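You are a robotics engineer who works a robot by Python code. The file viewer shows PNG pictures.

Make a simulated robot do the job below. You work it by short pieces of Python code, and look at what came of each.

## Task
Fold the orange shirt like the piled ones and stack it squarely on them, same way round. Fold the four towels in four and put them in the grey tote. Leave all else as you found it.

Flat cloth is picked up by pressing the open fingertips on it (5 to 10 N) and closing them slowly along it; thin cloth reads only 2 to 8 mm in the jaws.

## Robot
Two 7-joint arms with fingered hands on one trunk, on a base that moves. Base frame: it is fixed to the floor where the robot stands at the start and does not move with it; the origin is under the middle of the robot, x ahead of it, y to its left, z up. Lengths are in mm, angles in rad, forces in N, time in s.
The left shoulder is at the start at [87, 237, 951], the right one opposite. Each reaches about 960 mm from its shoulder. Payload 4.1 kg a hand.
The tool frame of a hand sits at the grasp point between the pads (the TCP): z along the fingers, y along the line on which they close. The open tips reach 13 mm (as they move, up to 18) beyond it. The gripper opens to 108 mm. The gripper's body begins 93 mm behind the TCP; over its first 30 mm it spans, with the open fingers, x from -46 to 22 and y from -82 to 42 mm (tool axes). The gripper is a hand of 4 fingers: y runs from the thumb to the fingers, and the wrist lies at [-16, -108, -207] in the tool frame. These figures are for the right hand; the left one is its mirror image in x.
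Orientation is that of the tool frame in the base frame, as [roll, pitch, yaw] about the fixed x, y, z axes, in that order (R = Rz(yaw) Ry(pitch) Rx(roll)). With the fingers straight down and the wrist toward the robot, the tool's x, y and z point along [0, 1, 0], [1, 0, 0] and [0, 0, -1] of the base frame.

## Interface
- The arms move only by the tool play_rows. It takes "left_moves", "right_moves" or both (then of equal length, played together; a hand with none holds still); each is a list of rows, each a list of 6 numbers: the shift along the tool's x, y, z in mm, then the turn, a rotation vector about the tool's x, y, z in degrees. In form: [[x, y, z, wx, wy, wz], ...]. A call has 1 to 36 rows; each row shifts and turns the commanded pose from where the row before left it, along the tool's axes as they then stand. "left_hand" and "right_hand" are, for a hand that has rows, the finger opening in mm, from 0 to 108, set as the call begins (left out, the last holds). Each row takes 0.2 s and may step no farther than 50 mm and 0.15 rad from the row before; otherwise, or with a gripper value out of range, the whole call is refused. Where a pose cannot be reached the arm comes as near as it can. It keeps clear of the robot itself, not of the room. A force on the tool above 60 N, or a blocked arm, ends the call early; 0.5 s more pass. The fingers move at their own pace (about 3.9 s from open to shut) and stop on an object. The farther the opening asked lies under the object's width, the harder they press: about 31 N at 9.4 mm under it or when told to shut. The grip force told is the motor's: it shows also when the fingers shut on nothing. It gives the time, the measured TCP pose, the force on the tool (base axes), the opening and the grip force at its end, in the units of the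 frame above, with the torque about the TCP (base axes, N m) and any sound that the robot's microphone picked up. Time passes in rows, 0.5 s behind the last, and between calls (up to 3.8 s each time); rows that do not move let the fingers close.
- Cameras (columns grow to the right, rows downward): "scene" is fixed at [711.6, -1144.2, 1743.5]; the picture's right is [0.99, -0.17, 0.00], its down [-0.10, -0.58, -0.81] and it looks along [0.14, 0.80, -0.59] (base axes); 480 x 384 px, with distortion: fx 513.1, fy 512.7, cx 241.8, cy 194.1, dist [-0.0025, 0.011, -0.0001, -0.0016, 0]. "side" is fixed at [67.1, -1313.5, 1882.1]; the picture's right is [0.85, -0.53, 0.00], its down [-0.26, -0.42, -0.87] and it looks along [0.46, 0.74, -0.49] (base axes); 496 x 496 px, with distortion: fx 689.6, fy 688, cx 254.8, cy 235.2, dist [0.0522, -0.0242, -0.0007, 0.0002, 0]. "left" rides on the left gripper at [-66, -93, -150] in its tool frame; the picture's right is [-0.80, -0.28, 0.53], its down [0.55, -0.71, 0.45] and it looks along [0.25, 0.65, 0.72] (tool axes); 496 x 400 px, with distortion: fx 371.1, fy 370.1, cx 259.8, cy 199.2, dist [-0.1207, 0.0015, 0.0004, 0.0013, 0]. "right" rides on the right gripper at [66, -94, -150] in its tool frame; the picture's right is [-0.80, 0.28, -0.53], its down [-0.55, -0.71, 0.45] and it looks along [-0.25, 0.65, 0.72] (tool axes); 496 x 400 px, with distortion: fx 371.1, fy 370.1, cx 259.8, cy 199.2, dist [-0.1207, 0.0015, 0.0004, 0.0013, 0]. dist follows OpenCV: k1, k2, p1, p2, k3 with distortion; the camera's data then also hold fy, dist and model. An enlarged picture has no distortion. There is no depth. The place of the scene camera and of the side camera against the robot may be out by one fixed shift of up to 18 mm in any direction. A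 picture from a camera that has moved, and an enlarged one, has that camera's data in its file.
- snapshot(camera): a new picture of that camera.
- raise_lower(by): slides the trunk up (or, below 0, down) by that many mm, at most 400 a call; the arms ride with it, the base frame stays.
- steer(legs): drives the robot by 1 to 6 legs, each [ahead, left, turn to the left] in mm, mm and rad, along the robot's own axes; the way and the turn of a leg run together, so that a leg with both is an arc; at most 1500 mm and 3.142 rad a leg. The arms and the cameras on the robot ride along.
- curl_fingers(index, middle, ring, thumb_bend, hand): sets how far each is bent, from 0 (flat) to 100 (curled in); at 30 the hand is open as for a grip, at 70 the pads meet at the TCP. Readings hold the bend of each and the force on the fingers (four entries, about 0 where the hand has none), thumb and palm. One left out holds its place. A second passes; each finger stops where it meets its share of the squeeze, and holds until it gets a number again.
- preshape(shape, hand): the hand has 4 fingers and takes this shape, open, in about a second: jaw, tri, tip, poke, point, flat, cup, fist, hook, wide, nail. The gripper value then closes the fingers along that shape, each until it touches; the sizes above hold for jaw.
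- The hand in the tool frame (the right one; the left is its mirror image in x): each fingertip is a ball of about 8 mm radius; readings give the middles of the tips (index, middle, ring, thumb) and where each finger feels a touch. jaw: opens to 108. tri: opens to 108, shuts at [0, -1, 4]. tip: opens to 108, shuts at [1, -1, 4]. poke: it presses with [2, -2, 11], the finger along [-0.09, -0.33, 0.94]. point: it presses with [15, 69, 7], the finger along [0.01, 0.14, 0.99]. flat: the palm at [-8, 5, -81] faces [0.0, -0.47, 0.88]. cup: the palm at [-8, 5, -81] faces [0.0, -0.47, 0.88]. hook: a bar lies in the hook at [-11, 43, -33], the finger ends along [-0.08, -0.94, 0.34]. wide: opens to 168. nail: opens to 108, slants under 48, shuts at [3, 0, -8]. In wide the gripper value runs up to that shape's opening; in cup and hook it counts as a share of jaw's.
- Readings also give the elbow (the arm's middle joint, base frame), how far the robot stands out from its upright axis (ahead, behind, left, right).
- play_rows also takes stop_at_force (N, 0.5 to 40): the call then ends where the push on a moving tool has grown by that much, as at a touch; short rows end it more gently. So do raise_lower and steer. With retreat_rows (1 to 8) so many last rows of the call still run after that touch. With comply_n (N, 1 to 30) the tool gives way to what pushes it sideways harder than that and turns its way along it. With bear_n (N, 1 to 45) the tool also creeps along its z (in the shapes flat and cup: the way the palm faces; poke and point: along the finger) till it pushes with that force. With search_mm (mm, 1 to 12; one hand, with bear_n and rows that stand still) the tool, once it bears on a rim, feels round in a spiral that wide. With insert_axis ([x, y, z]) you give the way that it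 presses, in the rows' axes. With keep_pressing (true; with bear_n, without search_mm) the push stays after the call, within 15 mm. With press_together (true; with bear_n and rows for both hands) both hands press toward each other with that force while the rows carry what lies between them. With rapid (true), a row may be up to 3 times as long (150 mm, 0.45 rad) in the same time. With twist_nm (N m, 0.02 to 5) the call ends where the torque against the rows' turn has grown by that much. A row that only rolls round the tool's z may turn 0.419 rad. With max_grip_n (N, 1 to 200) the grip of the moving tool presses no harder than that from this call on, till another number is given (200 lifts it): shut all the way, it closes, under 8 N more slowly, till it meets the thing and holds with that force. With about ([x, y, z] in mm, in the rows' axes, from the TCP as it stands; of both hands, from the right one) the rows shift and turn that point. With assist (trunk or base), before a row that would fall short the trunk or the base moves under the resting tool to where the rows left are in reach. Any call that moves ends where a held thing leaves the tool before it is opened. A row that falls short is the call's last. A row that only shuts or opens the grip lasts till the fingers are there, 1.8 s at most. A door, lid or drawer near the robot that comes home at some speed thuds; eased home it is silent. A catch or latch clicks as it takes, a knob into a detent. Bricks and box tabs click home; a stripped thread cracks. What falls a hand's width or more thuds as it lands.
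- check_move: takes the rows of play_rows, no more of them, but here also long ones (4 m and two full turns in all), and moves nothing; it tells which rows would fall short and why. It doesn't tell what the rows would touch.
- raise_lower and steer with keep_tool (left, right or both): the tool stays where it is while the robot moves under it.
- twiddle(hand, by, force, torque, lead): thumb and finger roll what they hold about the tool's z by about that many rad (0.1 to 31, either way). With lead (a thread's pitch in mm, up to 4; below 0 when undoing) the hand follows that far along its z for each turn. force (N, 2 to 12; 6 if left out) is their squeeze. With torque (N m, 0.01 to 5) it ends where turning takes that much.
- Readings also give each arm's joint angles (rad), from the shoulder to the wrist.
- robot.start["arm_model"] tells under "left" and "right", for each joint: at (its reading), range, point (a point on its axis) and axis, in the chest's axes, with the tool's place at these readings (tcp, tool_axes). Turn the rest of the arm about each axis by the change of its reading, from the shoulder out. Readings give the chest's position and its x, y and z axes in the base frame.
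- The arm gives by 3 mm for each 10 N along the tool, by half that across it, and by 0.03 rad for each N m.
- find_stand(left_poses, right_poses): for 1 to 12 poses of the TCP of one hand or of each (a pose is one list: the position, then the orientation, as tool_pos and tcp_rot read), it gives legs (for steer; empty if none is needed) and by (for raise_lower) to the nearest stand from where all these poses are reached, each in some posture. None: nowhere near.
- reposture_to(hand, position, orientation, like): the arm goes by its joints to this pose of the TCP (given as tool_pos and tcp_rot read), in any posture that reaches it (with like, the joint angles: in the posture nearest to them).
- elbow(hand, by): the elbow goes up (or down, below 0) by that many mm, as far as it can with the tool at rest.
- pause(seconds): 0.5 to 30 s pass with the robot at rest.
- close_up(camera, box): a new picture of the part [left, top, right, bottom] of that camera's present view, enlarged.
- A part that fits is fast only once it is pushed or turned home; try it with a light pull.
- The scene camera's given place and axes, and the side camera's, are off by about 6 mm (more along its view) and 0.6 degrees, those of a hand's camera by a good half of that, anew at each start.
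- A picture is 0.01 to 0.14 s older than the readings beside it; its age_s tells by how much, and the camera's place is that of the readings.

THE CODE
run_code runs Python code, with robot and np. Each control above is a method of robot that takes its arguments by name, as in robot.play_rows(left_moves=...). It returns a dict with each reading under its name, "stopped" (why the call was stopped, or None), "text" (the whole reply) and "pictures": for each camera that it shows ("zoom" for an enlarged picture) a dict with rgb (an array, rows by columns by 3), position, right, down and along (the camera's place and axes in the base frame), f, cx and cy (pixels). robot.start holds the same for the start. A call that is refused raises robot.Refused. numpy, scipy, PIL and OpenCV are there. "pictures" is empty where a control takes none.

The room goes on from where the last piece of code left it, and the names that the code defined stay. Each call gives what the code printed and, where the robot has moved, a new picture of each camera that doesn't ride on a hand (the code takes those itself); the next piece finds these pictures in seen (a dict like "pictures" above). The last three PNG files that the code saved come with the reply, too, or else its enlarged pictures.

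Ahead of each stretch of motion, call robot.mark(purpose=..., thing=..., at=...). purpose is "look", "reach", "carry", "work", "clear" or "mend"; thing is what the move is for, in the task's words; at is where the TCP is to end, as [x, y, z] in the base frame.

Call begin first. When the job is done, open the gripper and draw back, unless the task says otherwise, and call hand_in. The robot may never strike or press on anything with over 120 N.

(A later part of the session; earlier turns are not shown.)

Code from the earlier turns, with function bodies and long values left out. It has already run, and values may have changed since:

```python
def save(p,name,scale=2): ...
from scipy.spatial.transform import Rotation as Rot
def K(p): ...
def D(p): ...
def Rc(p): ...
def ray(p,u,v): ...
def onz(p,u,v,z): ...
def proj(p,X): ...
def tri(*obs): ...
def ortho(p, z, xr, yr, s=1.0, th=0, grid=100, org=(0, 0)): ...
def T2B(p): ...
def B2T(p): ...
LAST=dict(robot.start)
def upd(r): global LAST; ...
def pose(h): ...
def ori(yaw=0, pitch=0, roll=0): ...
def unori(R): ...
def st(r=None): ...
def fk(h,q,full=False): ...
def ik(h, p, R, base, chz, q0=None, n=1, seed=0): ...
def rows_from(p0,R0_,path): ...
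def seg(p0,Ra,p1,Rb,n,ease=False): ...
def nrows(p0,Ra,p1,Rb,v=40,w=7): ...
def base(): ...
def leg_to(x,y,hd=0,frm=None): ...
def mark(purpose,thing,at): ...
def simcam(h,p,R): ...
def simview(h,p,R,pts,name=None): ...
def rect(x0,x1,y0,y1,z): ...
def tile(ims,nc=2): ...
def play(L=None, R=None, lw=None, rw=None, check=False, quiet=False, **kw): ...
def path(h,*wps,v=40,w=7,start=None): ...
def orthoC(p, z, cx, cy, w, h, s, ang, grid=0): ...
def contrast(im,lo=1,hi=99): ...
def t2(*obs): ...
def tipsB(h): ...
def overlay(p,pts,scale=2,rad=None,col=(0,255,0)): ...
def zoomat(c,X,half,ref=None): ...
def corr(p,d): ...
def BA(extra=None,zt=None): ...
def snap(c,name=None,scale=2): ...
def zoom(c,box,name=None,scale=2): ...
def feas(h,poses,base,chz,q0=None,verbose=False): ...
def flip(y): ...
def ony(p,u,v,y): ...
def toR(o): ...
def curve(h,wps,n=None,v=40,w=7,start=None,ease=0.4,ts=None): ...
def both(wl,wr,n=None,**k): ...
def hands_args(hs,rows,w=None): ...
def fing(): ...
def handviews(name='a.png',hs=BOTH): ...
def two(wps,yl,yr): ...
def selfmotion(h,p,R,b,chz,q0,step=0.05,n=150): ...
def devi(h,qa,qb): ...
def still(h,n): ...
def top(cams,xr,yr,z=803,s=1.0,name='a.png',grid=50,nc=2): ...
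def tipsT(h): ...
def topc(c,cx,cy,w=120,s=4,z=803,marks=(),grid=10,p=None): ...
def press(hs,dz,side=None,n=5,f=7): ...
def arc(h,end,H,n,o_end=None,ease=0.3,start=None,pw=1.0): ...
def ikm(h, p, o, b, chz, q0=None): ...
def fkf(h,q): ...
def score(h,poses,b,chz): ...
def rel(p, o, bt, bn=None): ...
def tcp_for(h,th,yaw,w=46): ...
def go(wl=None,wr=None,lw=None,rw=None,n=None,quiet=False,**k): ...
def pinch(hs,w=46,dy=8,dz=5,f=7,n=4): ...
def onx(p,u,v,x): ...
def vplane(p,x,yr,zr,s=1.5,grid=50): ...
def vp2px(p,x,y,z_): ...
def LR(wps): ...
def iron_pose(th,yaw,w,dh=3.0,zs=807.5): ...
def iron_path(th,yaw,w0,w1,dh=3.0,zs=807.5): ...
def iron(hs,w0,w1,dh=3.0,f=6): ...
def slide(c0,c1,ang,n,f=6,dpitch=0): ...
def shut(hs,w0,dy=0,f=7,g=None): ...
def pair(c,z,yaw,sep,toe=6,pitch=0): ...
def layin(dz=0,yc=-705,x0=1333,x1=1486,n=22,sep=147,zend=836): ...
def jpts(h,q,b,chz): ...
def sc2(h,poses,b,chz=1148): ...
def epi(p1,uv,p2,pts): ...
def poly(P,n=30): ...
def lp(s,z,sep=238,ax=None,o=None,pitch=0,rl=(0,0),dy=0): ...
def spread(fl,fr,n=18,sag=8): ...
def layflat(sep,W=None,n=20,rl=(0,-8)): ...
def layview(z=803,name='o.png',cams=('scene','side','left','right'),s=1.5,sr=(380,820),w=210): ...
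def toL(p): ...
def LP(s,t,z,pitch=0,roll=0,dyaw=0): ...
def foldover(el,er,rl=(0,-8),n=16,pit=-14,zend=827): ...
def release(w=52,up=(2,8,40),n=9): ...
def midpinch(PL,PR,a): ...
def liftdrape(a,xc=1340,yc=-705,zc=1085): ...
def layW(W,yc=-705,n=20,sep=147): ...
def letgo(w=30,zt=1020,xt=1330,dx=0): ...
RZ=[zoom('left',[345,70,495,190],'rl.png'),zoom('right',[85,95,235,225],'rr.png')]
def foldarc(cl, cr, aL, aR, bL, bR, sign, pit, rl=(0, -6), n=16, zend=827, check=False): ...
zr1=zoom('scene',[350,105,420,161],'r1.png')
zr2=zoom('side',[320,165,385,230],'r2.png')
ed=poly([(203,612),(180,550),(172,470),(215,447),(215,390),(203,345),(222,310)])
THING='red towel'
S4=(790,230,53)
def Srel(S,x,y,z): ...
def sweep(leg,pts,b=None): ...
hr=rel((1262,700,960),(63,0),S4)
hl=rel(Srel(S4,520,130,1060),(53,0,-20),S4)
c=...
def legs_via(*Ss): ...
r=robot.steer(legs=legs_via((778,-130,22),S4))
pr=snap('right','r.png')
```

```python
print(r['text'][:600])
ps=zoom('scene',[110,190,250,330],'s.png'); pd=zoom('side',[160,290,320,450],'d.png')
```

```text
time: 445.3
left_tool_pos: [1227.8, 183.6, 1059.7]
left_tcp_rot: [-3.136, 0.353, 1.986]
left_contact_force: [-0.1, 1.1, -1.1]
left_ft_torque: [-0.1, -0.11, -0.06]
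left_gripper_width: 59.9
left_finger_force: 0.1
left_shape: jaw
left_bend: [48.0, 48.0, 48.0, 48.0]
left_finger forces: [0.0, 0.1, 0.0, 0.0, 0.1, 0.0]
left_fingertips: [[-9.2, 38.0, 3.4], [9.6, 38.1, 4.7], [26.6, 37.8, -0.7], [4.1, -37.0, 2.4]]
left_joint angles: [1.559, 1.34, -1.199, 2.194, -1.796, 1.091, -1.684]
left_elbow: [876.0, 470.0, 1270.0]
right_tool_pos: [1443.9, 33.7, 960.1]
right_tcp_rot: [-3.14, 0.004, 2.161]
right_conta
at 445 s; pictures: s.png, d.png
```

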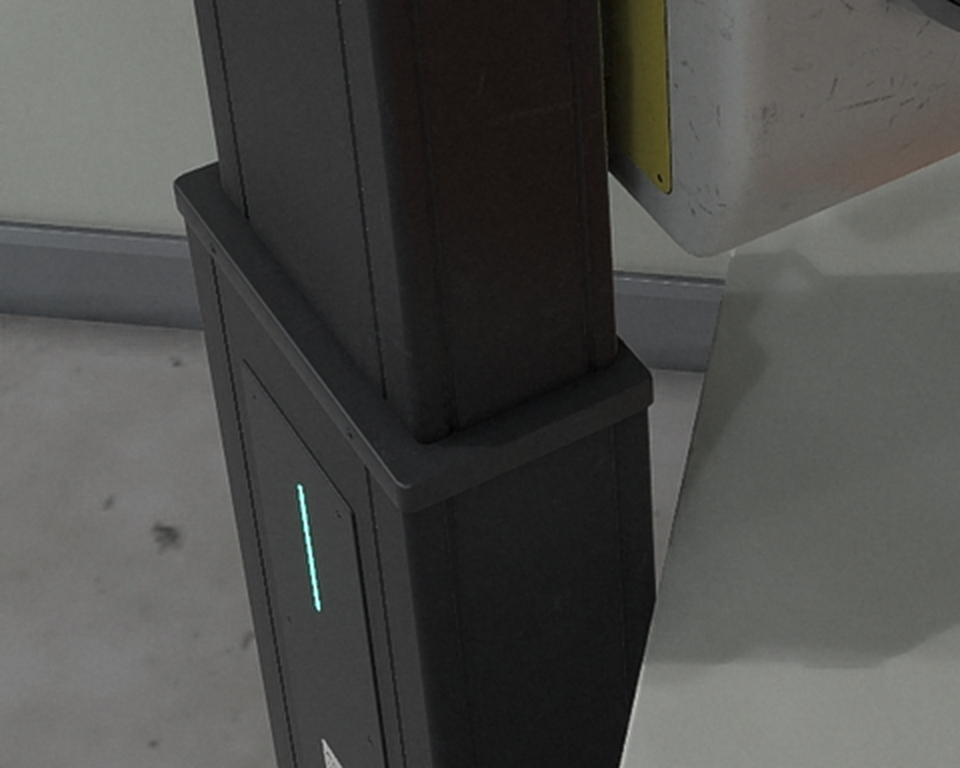

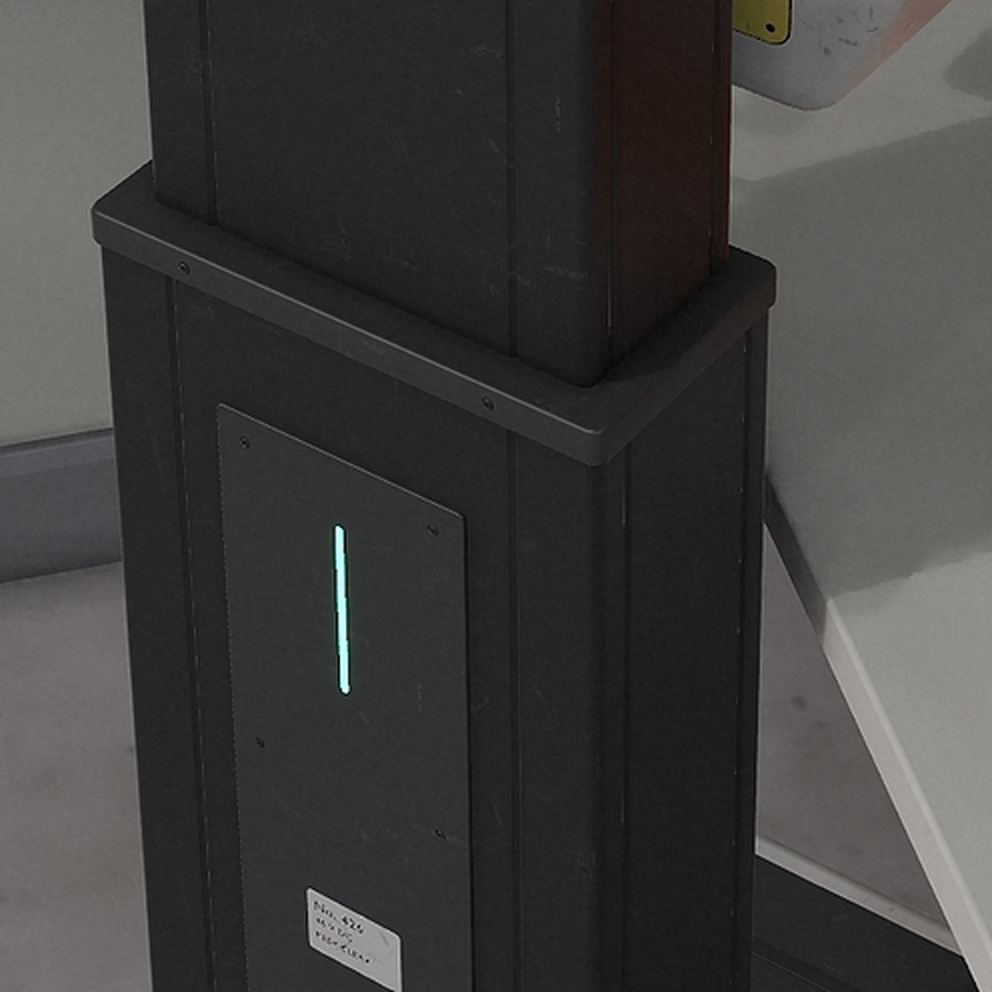

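```python
b=base()
for X,e in[t2((ps,651,374),(pd,775,268)),t2((ps,405,487),(pd,597,434)),t2((ps,175,181),(pd,93,211))]:
    print(X,e,Rot.from_euler('z',-b[2],degrees=True).apply(X-[b[0],b[1],0]).round())
for S in[(750,270,53),(760,270,48),(740,290,55),(750,250,50)]:
    print(S,Srel(S,-70,-115,0).round(),[x[0] for x in sc2('right',[((1262,700,960),(63,0)),((1310,795,816),(63,0))],S)],Srel(S,315,532,0).round())
```

```text
[840.3 -41.  906.1] [1.1, 1.1] [ -56. -117.  906.]
[ 751.6 -114.5  905.4] [0.3, 0.3] [-171. -117.  905.]
[604.1  62.3 905.3] [0.7, 0.7] [-172.  113.  905.]
(750, 270, 53) [800. 145.   0.] [0.7, 0.5] [515. 842.   0.]
(760, 270, 48) [799. 141.   0.] [0.68, 0.47] [575. 860.   0.]
(740, 290, 55) [794. 167.   0.] [0.7, 0.53] [485. 853.   0.]
(750, 250, 50) [793. 122.   0.] [0.65, 0.45] [545. 833.   0.]
at 445 s; pictures: none, as the robot has not moved
```

```python
S4=(748,222,52)
print([x[0] for x in sc2('right',[((1310,795,816),(63,0))],S4)],sweep(leg_to(*S4),[(-56,-117),(315,532)]))
mark('reach',THING,(1230,700,960))
r=robot.steer(legs=[leg_to(*S4)]); st(r)
pr=snap('right','r.png'); topc('right',1320,790,220,4,z=806,p=pr,grid=20).save('o.png')
```

```text
[0.44] [[840. 106.]
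 [712. 798.]]
t 447.1 stopped None []
  left [ 969.   711.1 1059.2] [ 52.2  -0.3 -20.3] F [ 0.2 -0.6 -1.7] w 59.9 gf 0.1 elb [ 524.  794. 1270.]
  right [1230.6  682.   960. ] [62.3 -0.2 -0.2] F [ 0.1 -1.8 -0.2] w 43.7 gf 0.0 elb [1286.  316. 1356.]
  base [751.6 219.4] 52.0 chest [ 753.2  227.  1147.3]
at 447 s; pictures: scene, side, r.png, o.png
```

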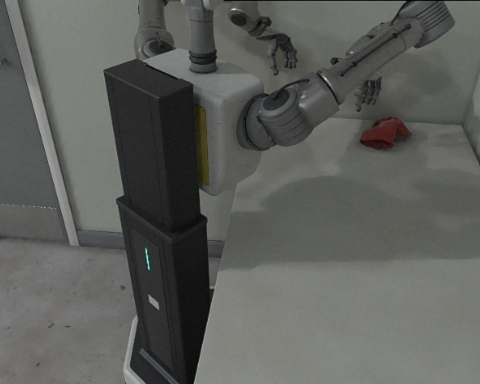

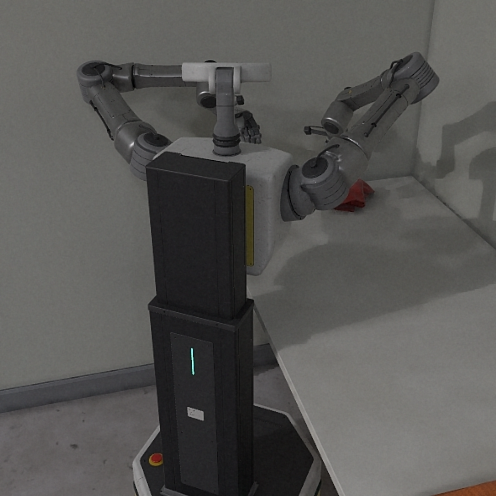

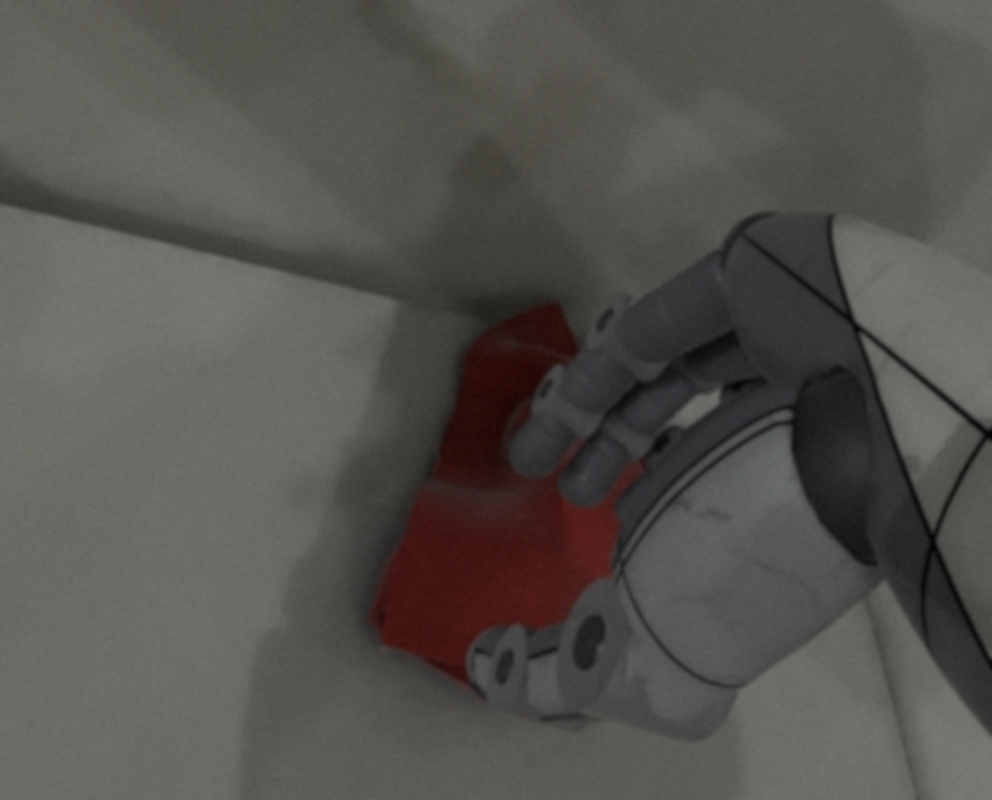

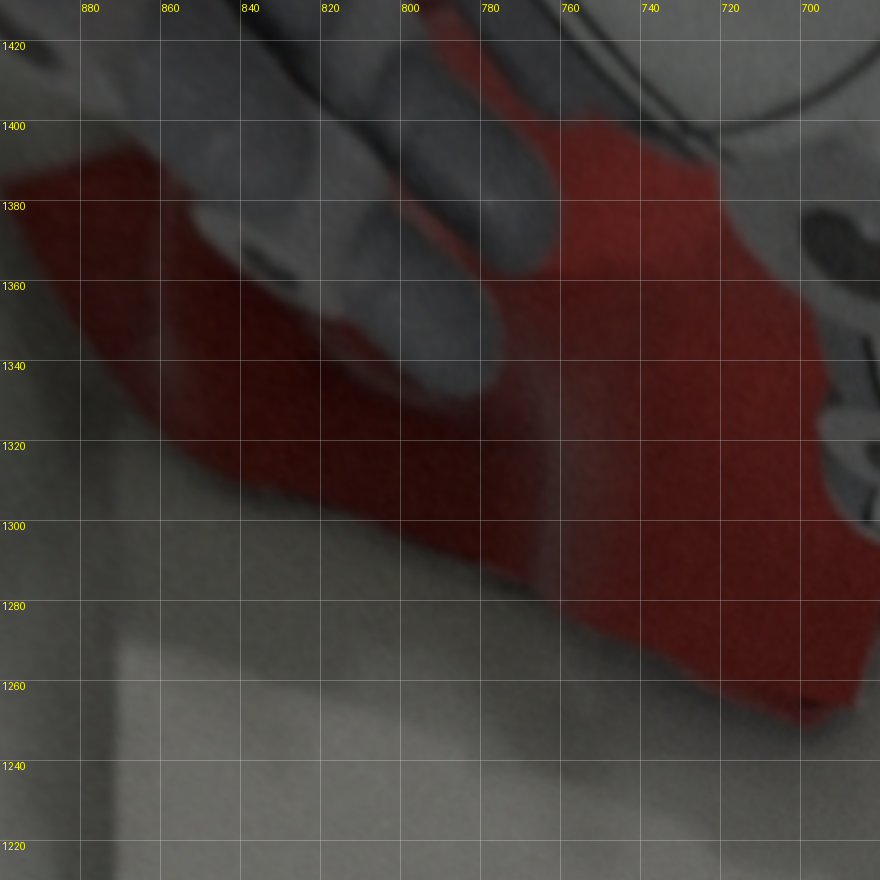

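```python
T=np.array([1309,797.]); mark('reach',THING,(*T,816))
go(None,[((1285,768,915),(66,0)),((1305,795,860),(68,0)),((*T,826),(68,0))],rw=44,n=10)
press(['right'],8,n=6); fing()
zr=zoom('right',[130,170,370,380],'r.png')
```

```text
t 449.7 stopped None []
  left [ 970.7  709.3 1059.5] [ 52.1  -0.3 -20.3] F [ 0.7 -0.1 -2.6] w 59.9 gf 0.0 elb [ 525.  793. 1270.]
  right [1311.1  796.2  826. ] [67.8 -0.1  0.1] F [-0.6 -2.3  0.7] w 43.7 gf 0.0 elb [1288.  393. 1193.]
  base [751.8 219.2] 52.0 chest [ 754.8  226.2 1148.1]
t 451.9 stopped None []
  left [ 970.5  709.1 1059.7] [ 52.1  -0.2 -20.3] F [ 0.5  0.4 -2.2] w 59.9 gf 0.1 elb [ 526.  794. 1270.]
  right [1310.7  796.4  815.4] [67.8  0.1  0.1] F [-0.1 -2.4  6.3] w 43.7 gf 0.1 elb [1287.  395. 1186.]
  base [751.8 219.1] 52.0 chest [ 754.3  225.4 1148.1]
  left ff [0.0, 0.1, 0.0, 0.1, 0.0, 0.0] tips [[-9.2, 38.0, 3.4], [9.6, 38.1, 4.7], [26.6, 37.8, -0.7], [4.1, -37.0, 2.4]]
  right ff [0.1, 0.0, 0.0, 0.0, 0.0, 0.1] tips [[9.3, 30.3, 3.8], [-10.5, 29.7, 3.4], [-27.8, 30.2, -0.5], [-2.6, -30.0, 2.3]]
at 452 s; pictures: scene, side, r.png
```

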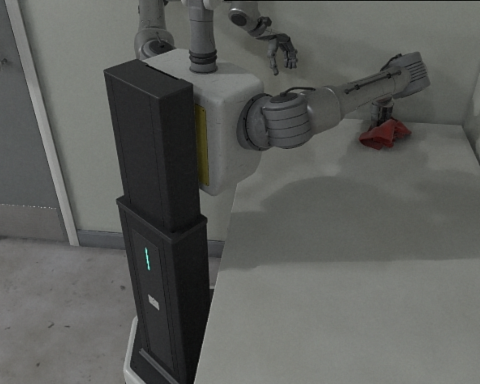

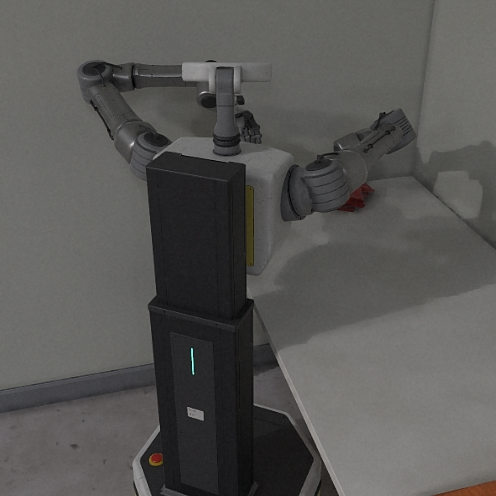

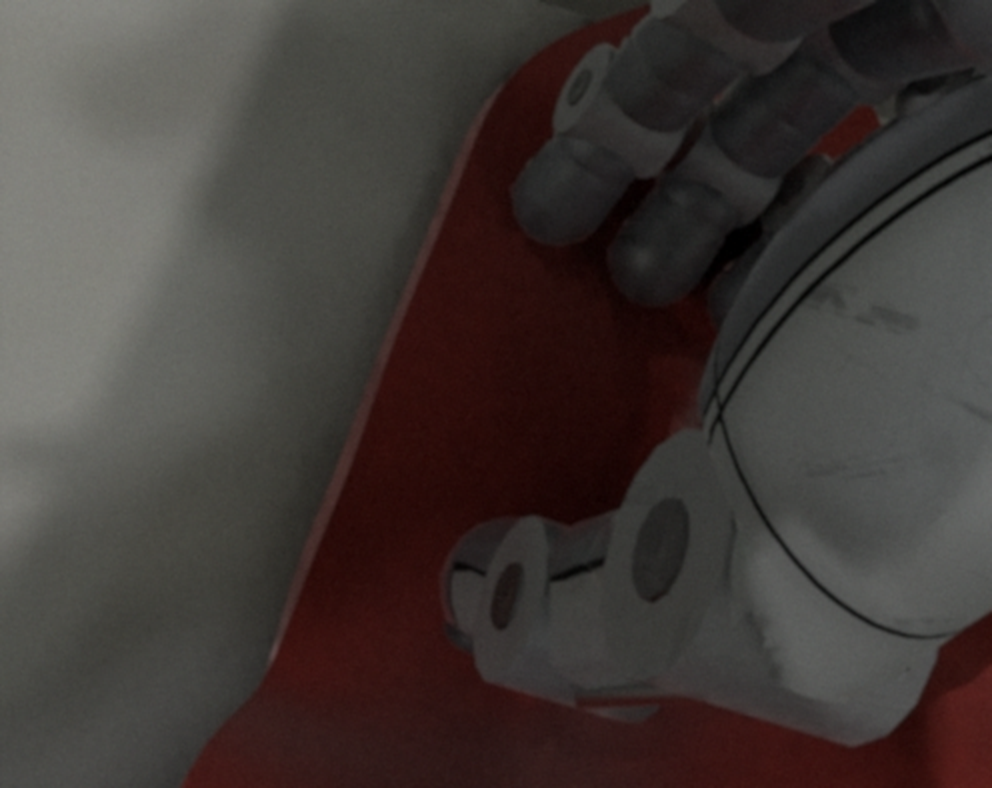

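```python
mark('work',THING,(*T,816))
shut(['right'],44,0,g=16); fing()
b=base(); Hr=Srel(b,575,-70,1238); Hl=Srel(b,545,135,1140)
print(sc2('left',[(Hl,(b[2],0,-42))],b),sc2('right',[(Hr,(b[2]+5,0))],b))
mark('carry',THING,Hr)
pl0=pose('left')[0]
go([(pl0*.8+Hl*.2,(52,0,-24)),(pl0*.4+Hl*.6,(52,0,-33)),(Hl,(b[2],0,-42))],[((1305,780,890),(68,0)),((1250,710,1080),(63,0)),(Hr,(b[2]+5,0))],n=17,ts=[0,.25,.62,1]); fing()
handviews('a.png')
```

```text
t 456.4 stopped None []
  left [ 970.5  709.1 1059.8] [ 52.1  -0.2 -20.3] F [ 0.3  1.2 -2.6] w 59.9 gf 0.2 elb [ 526.  794. 1270.]
  right [1310.8  796.7  815.9] [67.7 -0.   0.1] F [ 1.2 -1.7  7. ] w 0.0 gf 15.9 elb [1287.  396. 1185.]
  base [751.8 219.2] 52.0 chest [ 754.2  225.3 1148.1]
  left ff [0.1, 0.1, 0.0, 0.0, 0.0, 0.1] tips [[-9.2, 38.0, 3.4], [9.6, 38.1, 4.7], [26.6, 37.8, -0.7], [4.1, -37.0, 2.4]]
  right ff [0.1, 0.0, 0.0, 0.1, 0.0, 0.1] tips [[8.8, 5.2, 5.1], [-10.4, 4.8, 3.9], [-27.5, -0.4, 0.9], [-0.5, -12.2, 4.2]]
[(0.49, [504, 797, 1136], 1.21)] [(0.31, [1311, 289, 1326], 0.92)]
t 461.0 stopped None []
  left [ 979.9  732.4 1139.6] [ 51.9  -0.2 -41.7] F [-0.6  0.  -4.3] w 59.9 gf 0.1 elb [ 466.  774. 1258.]
  right [1160.3  627.4 1233. ] [57.2  0.2  0. ] F [-1.4 -1.  -1.2] w 0.0 gf 15.2 elb [1238.  215. 1465.]
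  base [751.8 219.2] 52.0 chest [ 753.9  225.3 1147.4]
  left ff [0.0, 0.0, 0.0, 0.0, 0.0, 0.1] tips [[-9.2, 38.0, 3.4], [9.6, 38.1, 4.7], [26.6, 37.8, -0.7], [4.1, -37.0, 2.4]]
  right ff [0.1, 0.0, 0.0, 0.1, 0.0, 0.1] tips [[8.8, 5.2, 5.1], [-10.4, 4.8, 3.9], [-27.5, -0.4, 0.9], [-0.5, -12.2, 4.2]]
at 463 s; pictures: scene, side, a.png
```

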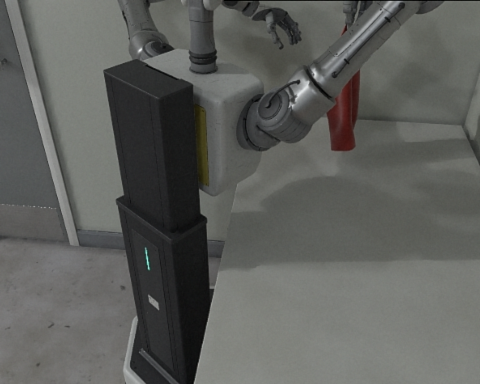

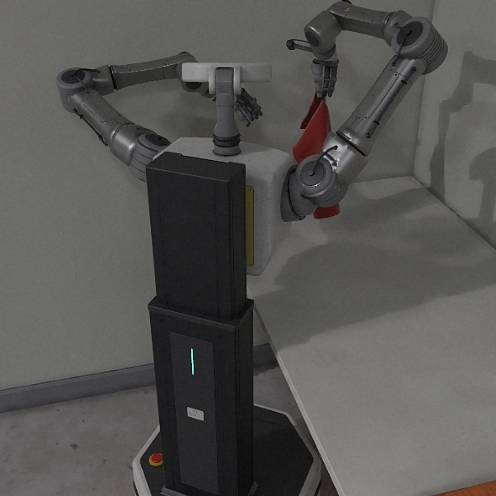

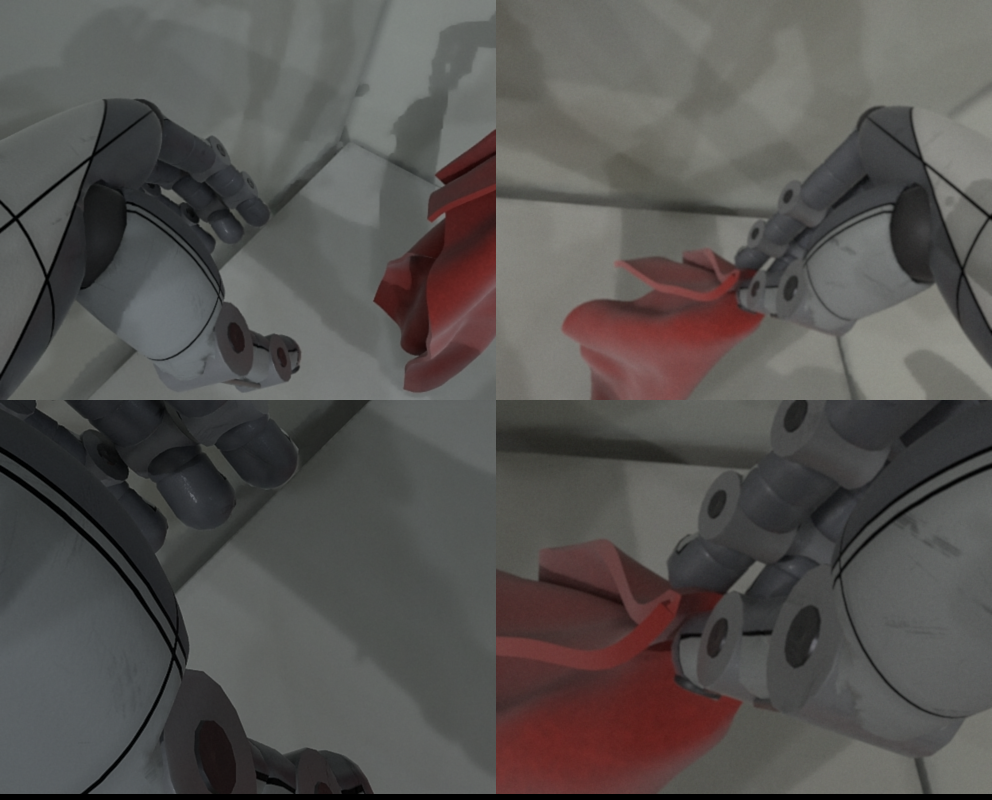

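```python
S1=(578,280,-10); b=base()
el=Rot.from_euler('z',-b[2],degrees=True).apply(B2T(LAST['left_elbow'])-[b[0],b[1],0])[:2]
print(sweep(leg_to(*S1),[(-56,-117),el]))
mark('carry',THING,Srel(S1,575,-70,1238))
r=robot.steer(legs=[leg_to(*S1)]); st(r)
robot.pause(seconds=1.0)
pl=snap('left','l.png'); pr=snap('right'); zs=zoom('scene',[270,80,440,250],'s.png'); zd=zoom('side',[300,130,450,330],'d.png')
```

```text
[[809. 175.]
 [934. 849.]]
t 467.1 stopped None []
  left [1135.8  322.4 1139.5] [ -9.8  -0.2 -41.7] F [ 0.3 -0.2 -3.8] w 59.9 gf 0.0 elb [ 929.  796. 1258.]
  right [1129.2  113.8 1232.9] [-4.4  0.2  0. ] F [-1.1  0.5 -0.8] w 0.0 gf 16.1 elb [ 803. -149. 1465.]
  base [578.  280.5] -9.8 chest [ 582.3  280.3 1147.4]
at 471 s; pictures: scene, side, l.png, s.png, d.png
```

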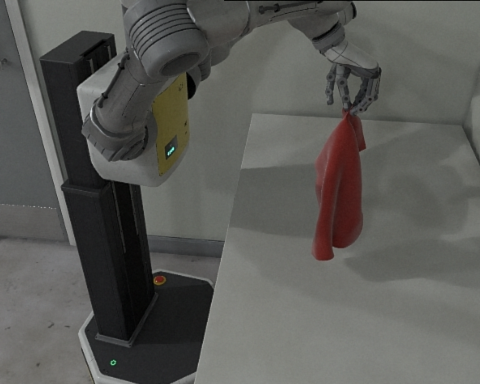

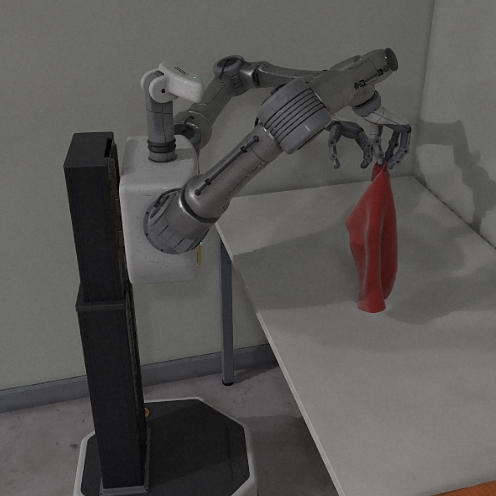

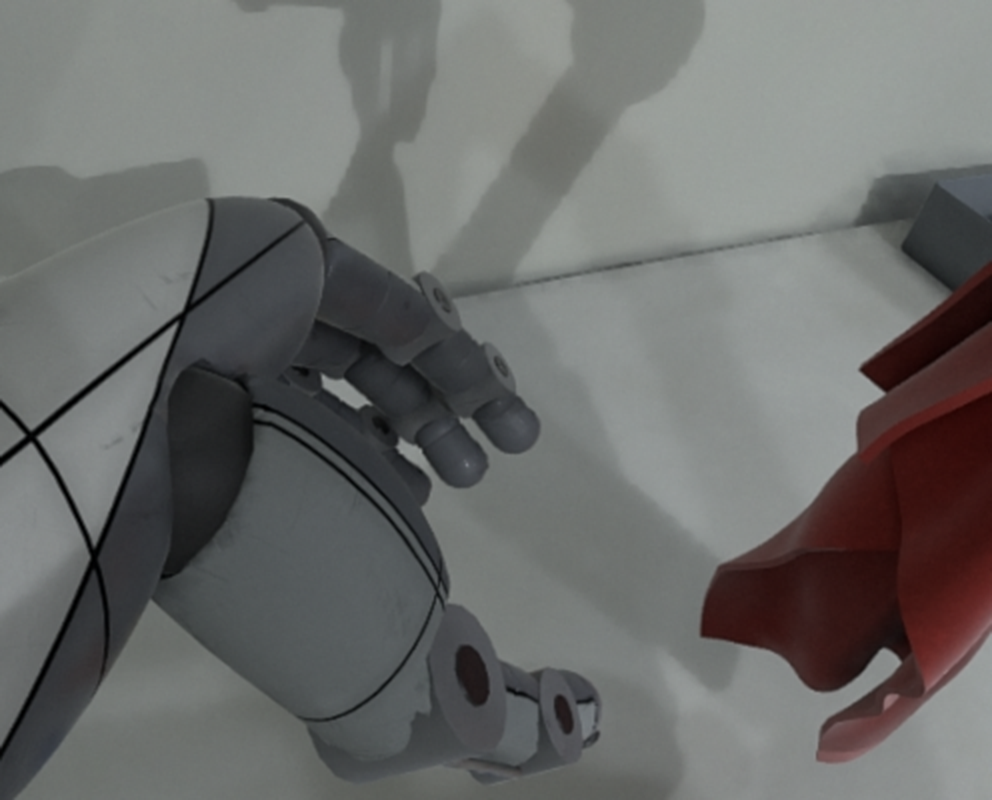

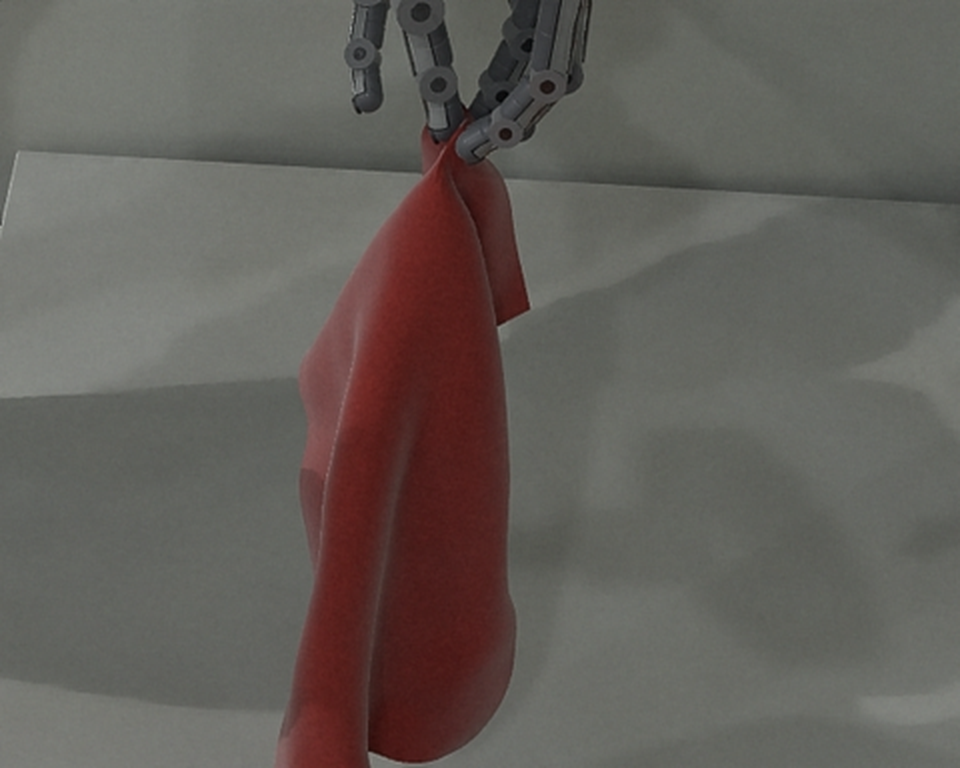

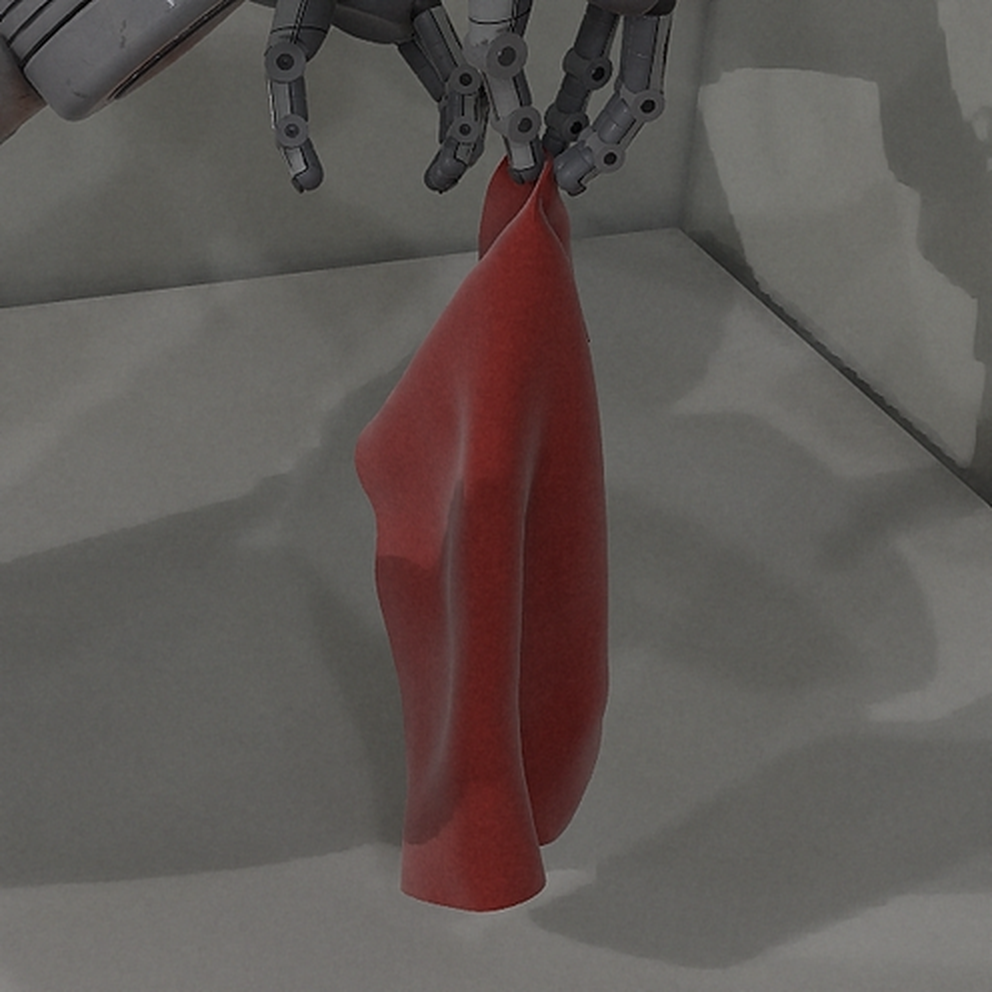

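```python
zr=zoom('right',[90,220,280,340],'r.png'); zl=zoom('left',[400,120,496,260],'l.png')
print('G',t2((zs,529,309),(pl,862,368)),t2((zs,529,309),(pl,862,368),(zd,590,341)))
```

```text
G (array([1175.6,  140.8, 1114.5]), [1.6, 1.6]) (array([1176. ,  140.8, 1115.1]), [1.0, 2.3, 1.3])
at 472 s; pictures: r.png, l.png
```

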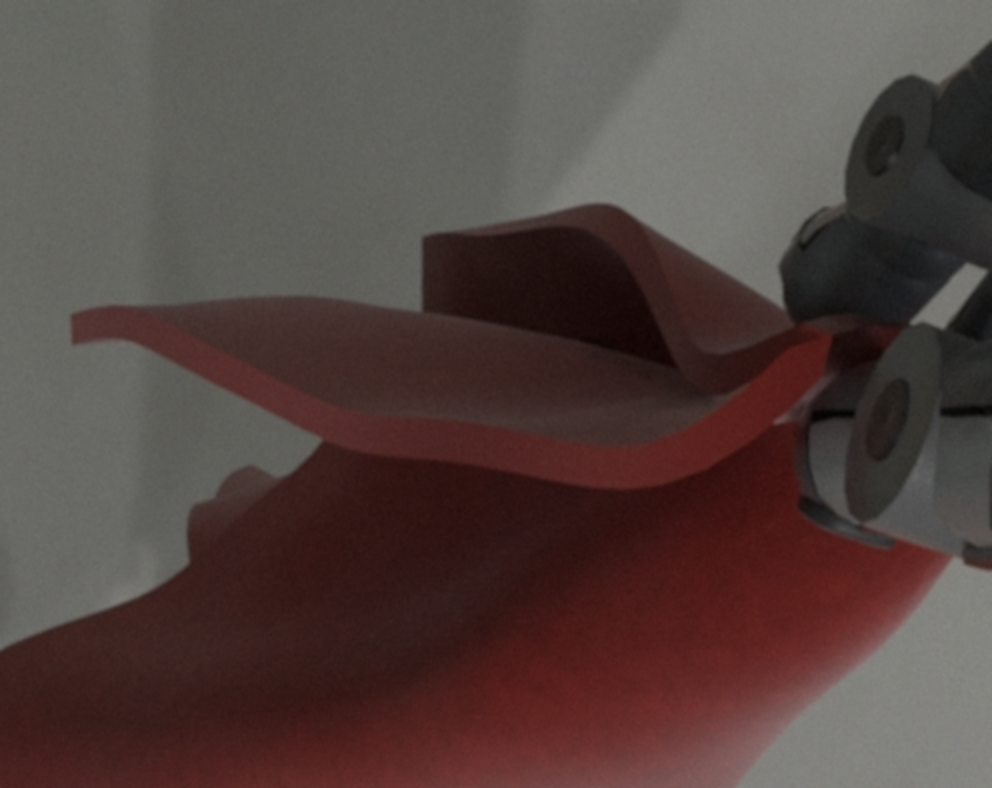

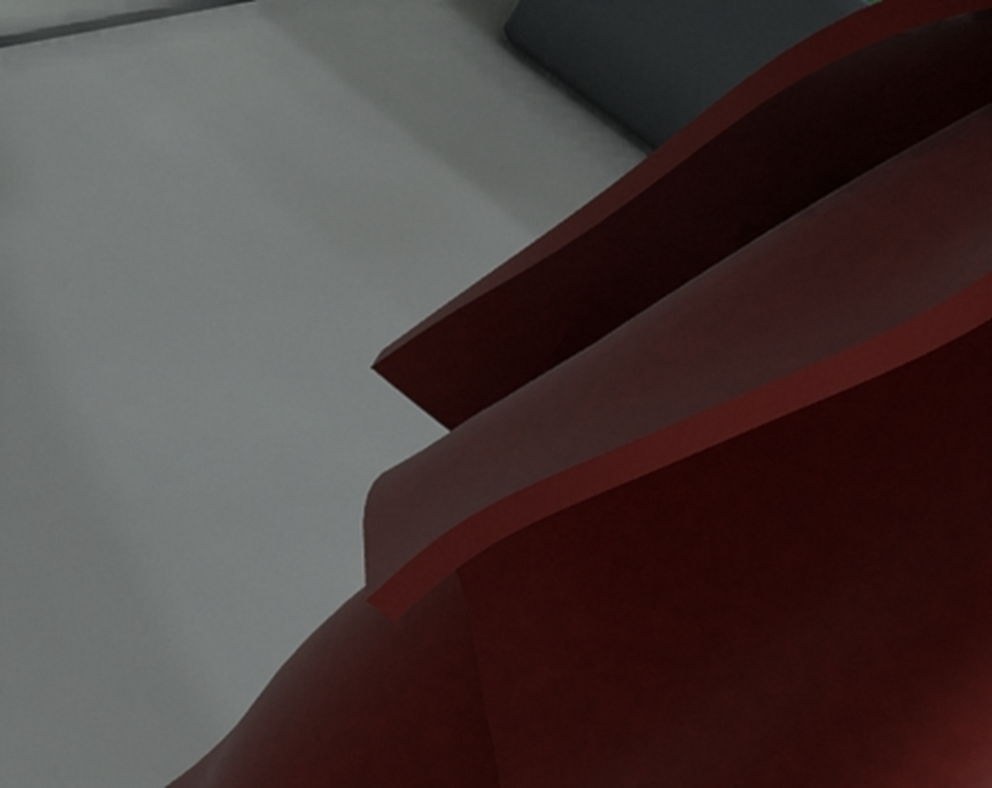

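```python
print('G',t2((zl,375,360),(zr,425,240)),t2((zl,375,360),(zr,425,240),(zs,529,309)))
print('K',t2((zl,380,607),(zr,73,328)))
eG=poly([(425,240),(480,232),(560,220),(610,218),(645,260),(690,365),(730,372),(790,340)])
for uv in[(450,310),(560,235),(660,165),(780,70)]: print('Gshort',epi(zl,uv,zr,eG))
print('Glong',epi(zl,(450,431),zr,poly([(425,240),(423,312)])),epi(zl,(450,431),zs,poly([(529,309),(497,325)])))
eK=poly([(73,328),(130,322),(230,375),(340,428),(480,440),(620,466),(700,445),(800,350)])
for uv in[(450,552),(520,505),(700,430),(900,335)]: print('Kshort',epi(zl,uv,zr,eK))
print('Kbulge',epi(zl,(378,478),zr,poly([(130,308),(290,297),(420,312),(560,340),(670,368)])))
```

```text
G (array([1174.1,  144.1, 1115.8]), [0.2, 0.2]) (array([1175.9,  142.8, 1114. ]), [1.3, 1.1, 1.5])
K (array([1136.6,  183.5, 1117.9]), [1.0, 1.0])
Gshort (0.0, array([1168.2,  144.6, 1130.8]))
Gshort (0.0, array([1161.4,  144.1, 1149.8]))
Gshort (0.0, array([1156.4,  143.1, 1165.1]))
Gshort (0.0, array([1152.6,  139.4, 1181.4]))
Glong (2.1, array([1162.6,  139.1, 1112.4])) (0.1, array([1162.2,  135.2, 1108.7]))
Kshort (0.0, array([1132.6,  183.8, 1131.8]))
Kshort (0.0, array([1130. ,  182. , 1142.5]))
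Kshort (0.1, array([1129.8,  151.1, 1145.3]))
Kshort (0.4, array([1119. ,  155.2, 1172.4]))
Kbulge (0.0, array([1155.8,  160.8, 1113.9]))
at 472 s; pictures: none, as the robot has not moved
```

```python
G=np.array([1141.5,173,1130.5]); Rl=ori(22,0,-50); Tg=G-Rl.apply([0,-1,4]); b=base()
print(sc2('left',[(Tg-Rl.apply([0,0,60]),Rl),(Tg,Rl)],b))
mark('reach',THING,Tg)
go([(Tg-Rl.apply([0,4,60]),ori(14,0,-48)),(Tg,Rl)],None,lw=50,n=11,ease=.6)
zl=zoom('left',[170,170,410,380],'l.png'); zr=zoom('right',[40,190,280,370],'r.png')
```

```text
[(0.29, [1047, 652, 1242], 0.99), (0.35, [1068, 611, 1213], 0.86)]
t 474.4 stopped None []
  left [1140.9  175.5 1133.4] [ 22.   -0.1 -49.8] F [ 0.6  0.6 -2.5] w 50.0 gf 0.2 elb [1053.  614. 1289.]
  right [1129.1  112.8 1232.8] [-4.4  0.3 -0. ] F [-1.6  0.7 -1.2] w 0.0 gf 15.7 elb [ 802. -150. 1465.]
  base [578.  280.5] -9.8 chest [ 582.6  279.2 1147.3]
at 475 s; pictures: scene, side, l.png, r.png
```

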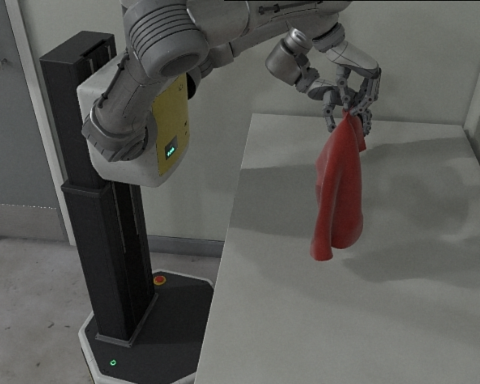

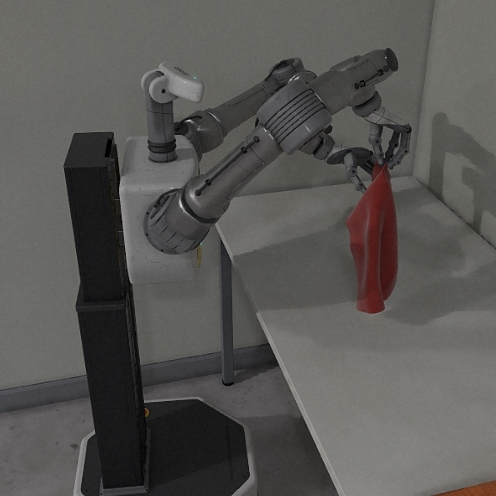

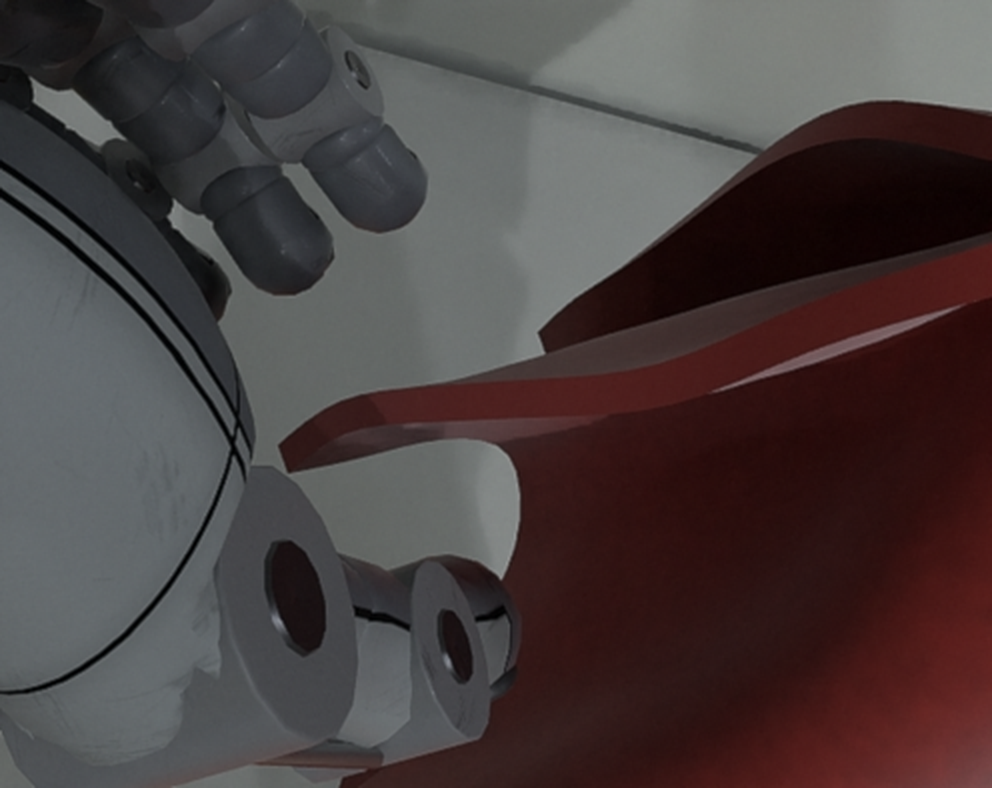

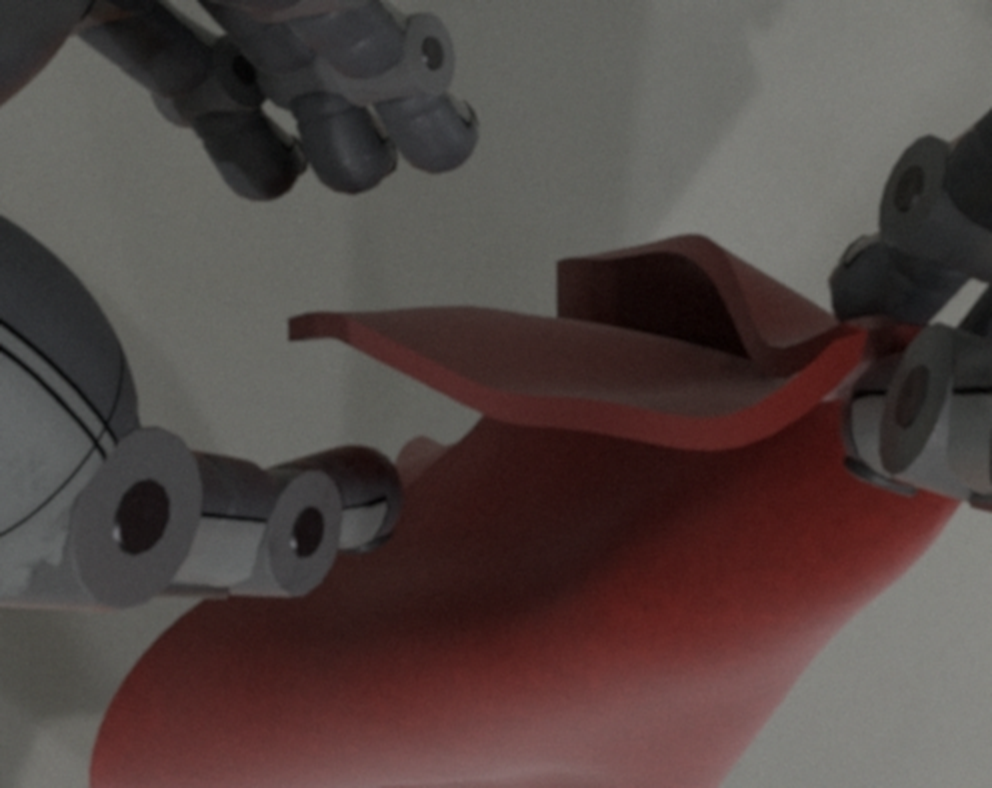

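```python
mark('work',THING,Tg)
play(still('left',9),None,lw=0,max_grip_n=16); fing()
zl=zoom('left',[170,170,410,380],'l.png'); zr=zoom('right',[40,190,280,370],'r.png')
```

```text
t 480.2 stopped None []
  left [1142.   175.5 1132.8] [ 22.   -0.  -49.8] F [ 0.4  0.1 -2.2] w 0.0 gf 16.2 elb [1053.  614. 1289.]
  right [1129.1  112.8 1232.8] [-4.4  0.2  0. ] F [-2.   0.9 -1.1] w 0.0 gf 15.9 elb [ 802. -150. 1465.]
  base [578.  280.5] -9.8 chest [ 582.5  279.2 1147.3]
  left ff [0.1, 0.1, 0.0, 0.0, 0.1, 0.1] tips [[-8.8, 3.8, 5.2], [9.1, 2.3, 6.3], [26.3, -0.5, 0.5], [-1.0, -9.6, 4.3]]
  right ff [0.0, 0.0, 0.0, 0.0, 0.1, 0.0] tips [[8.3, 5.3, 5.0], [-10.4, 4.8, 3.9], [-27.5, -0.4, 0.9], [0.3, -10.8, 4.0]]
at 480 s; pictures: scene, side, l.png, r.png
```

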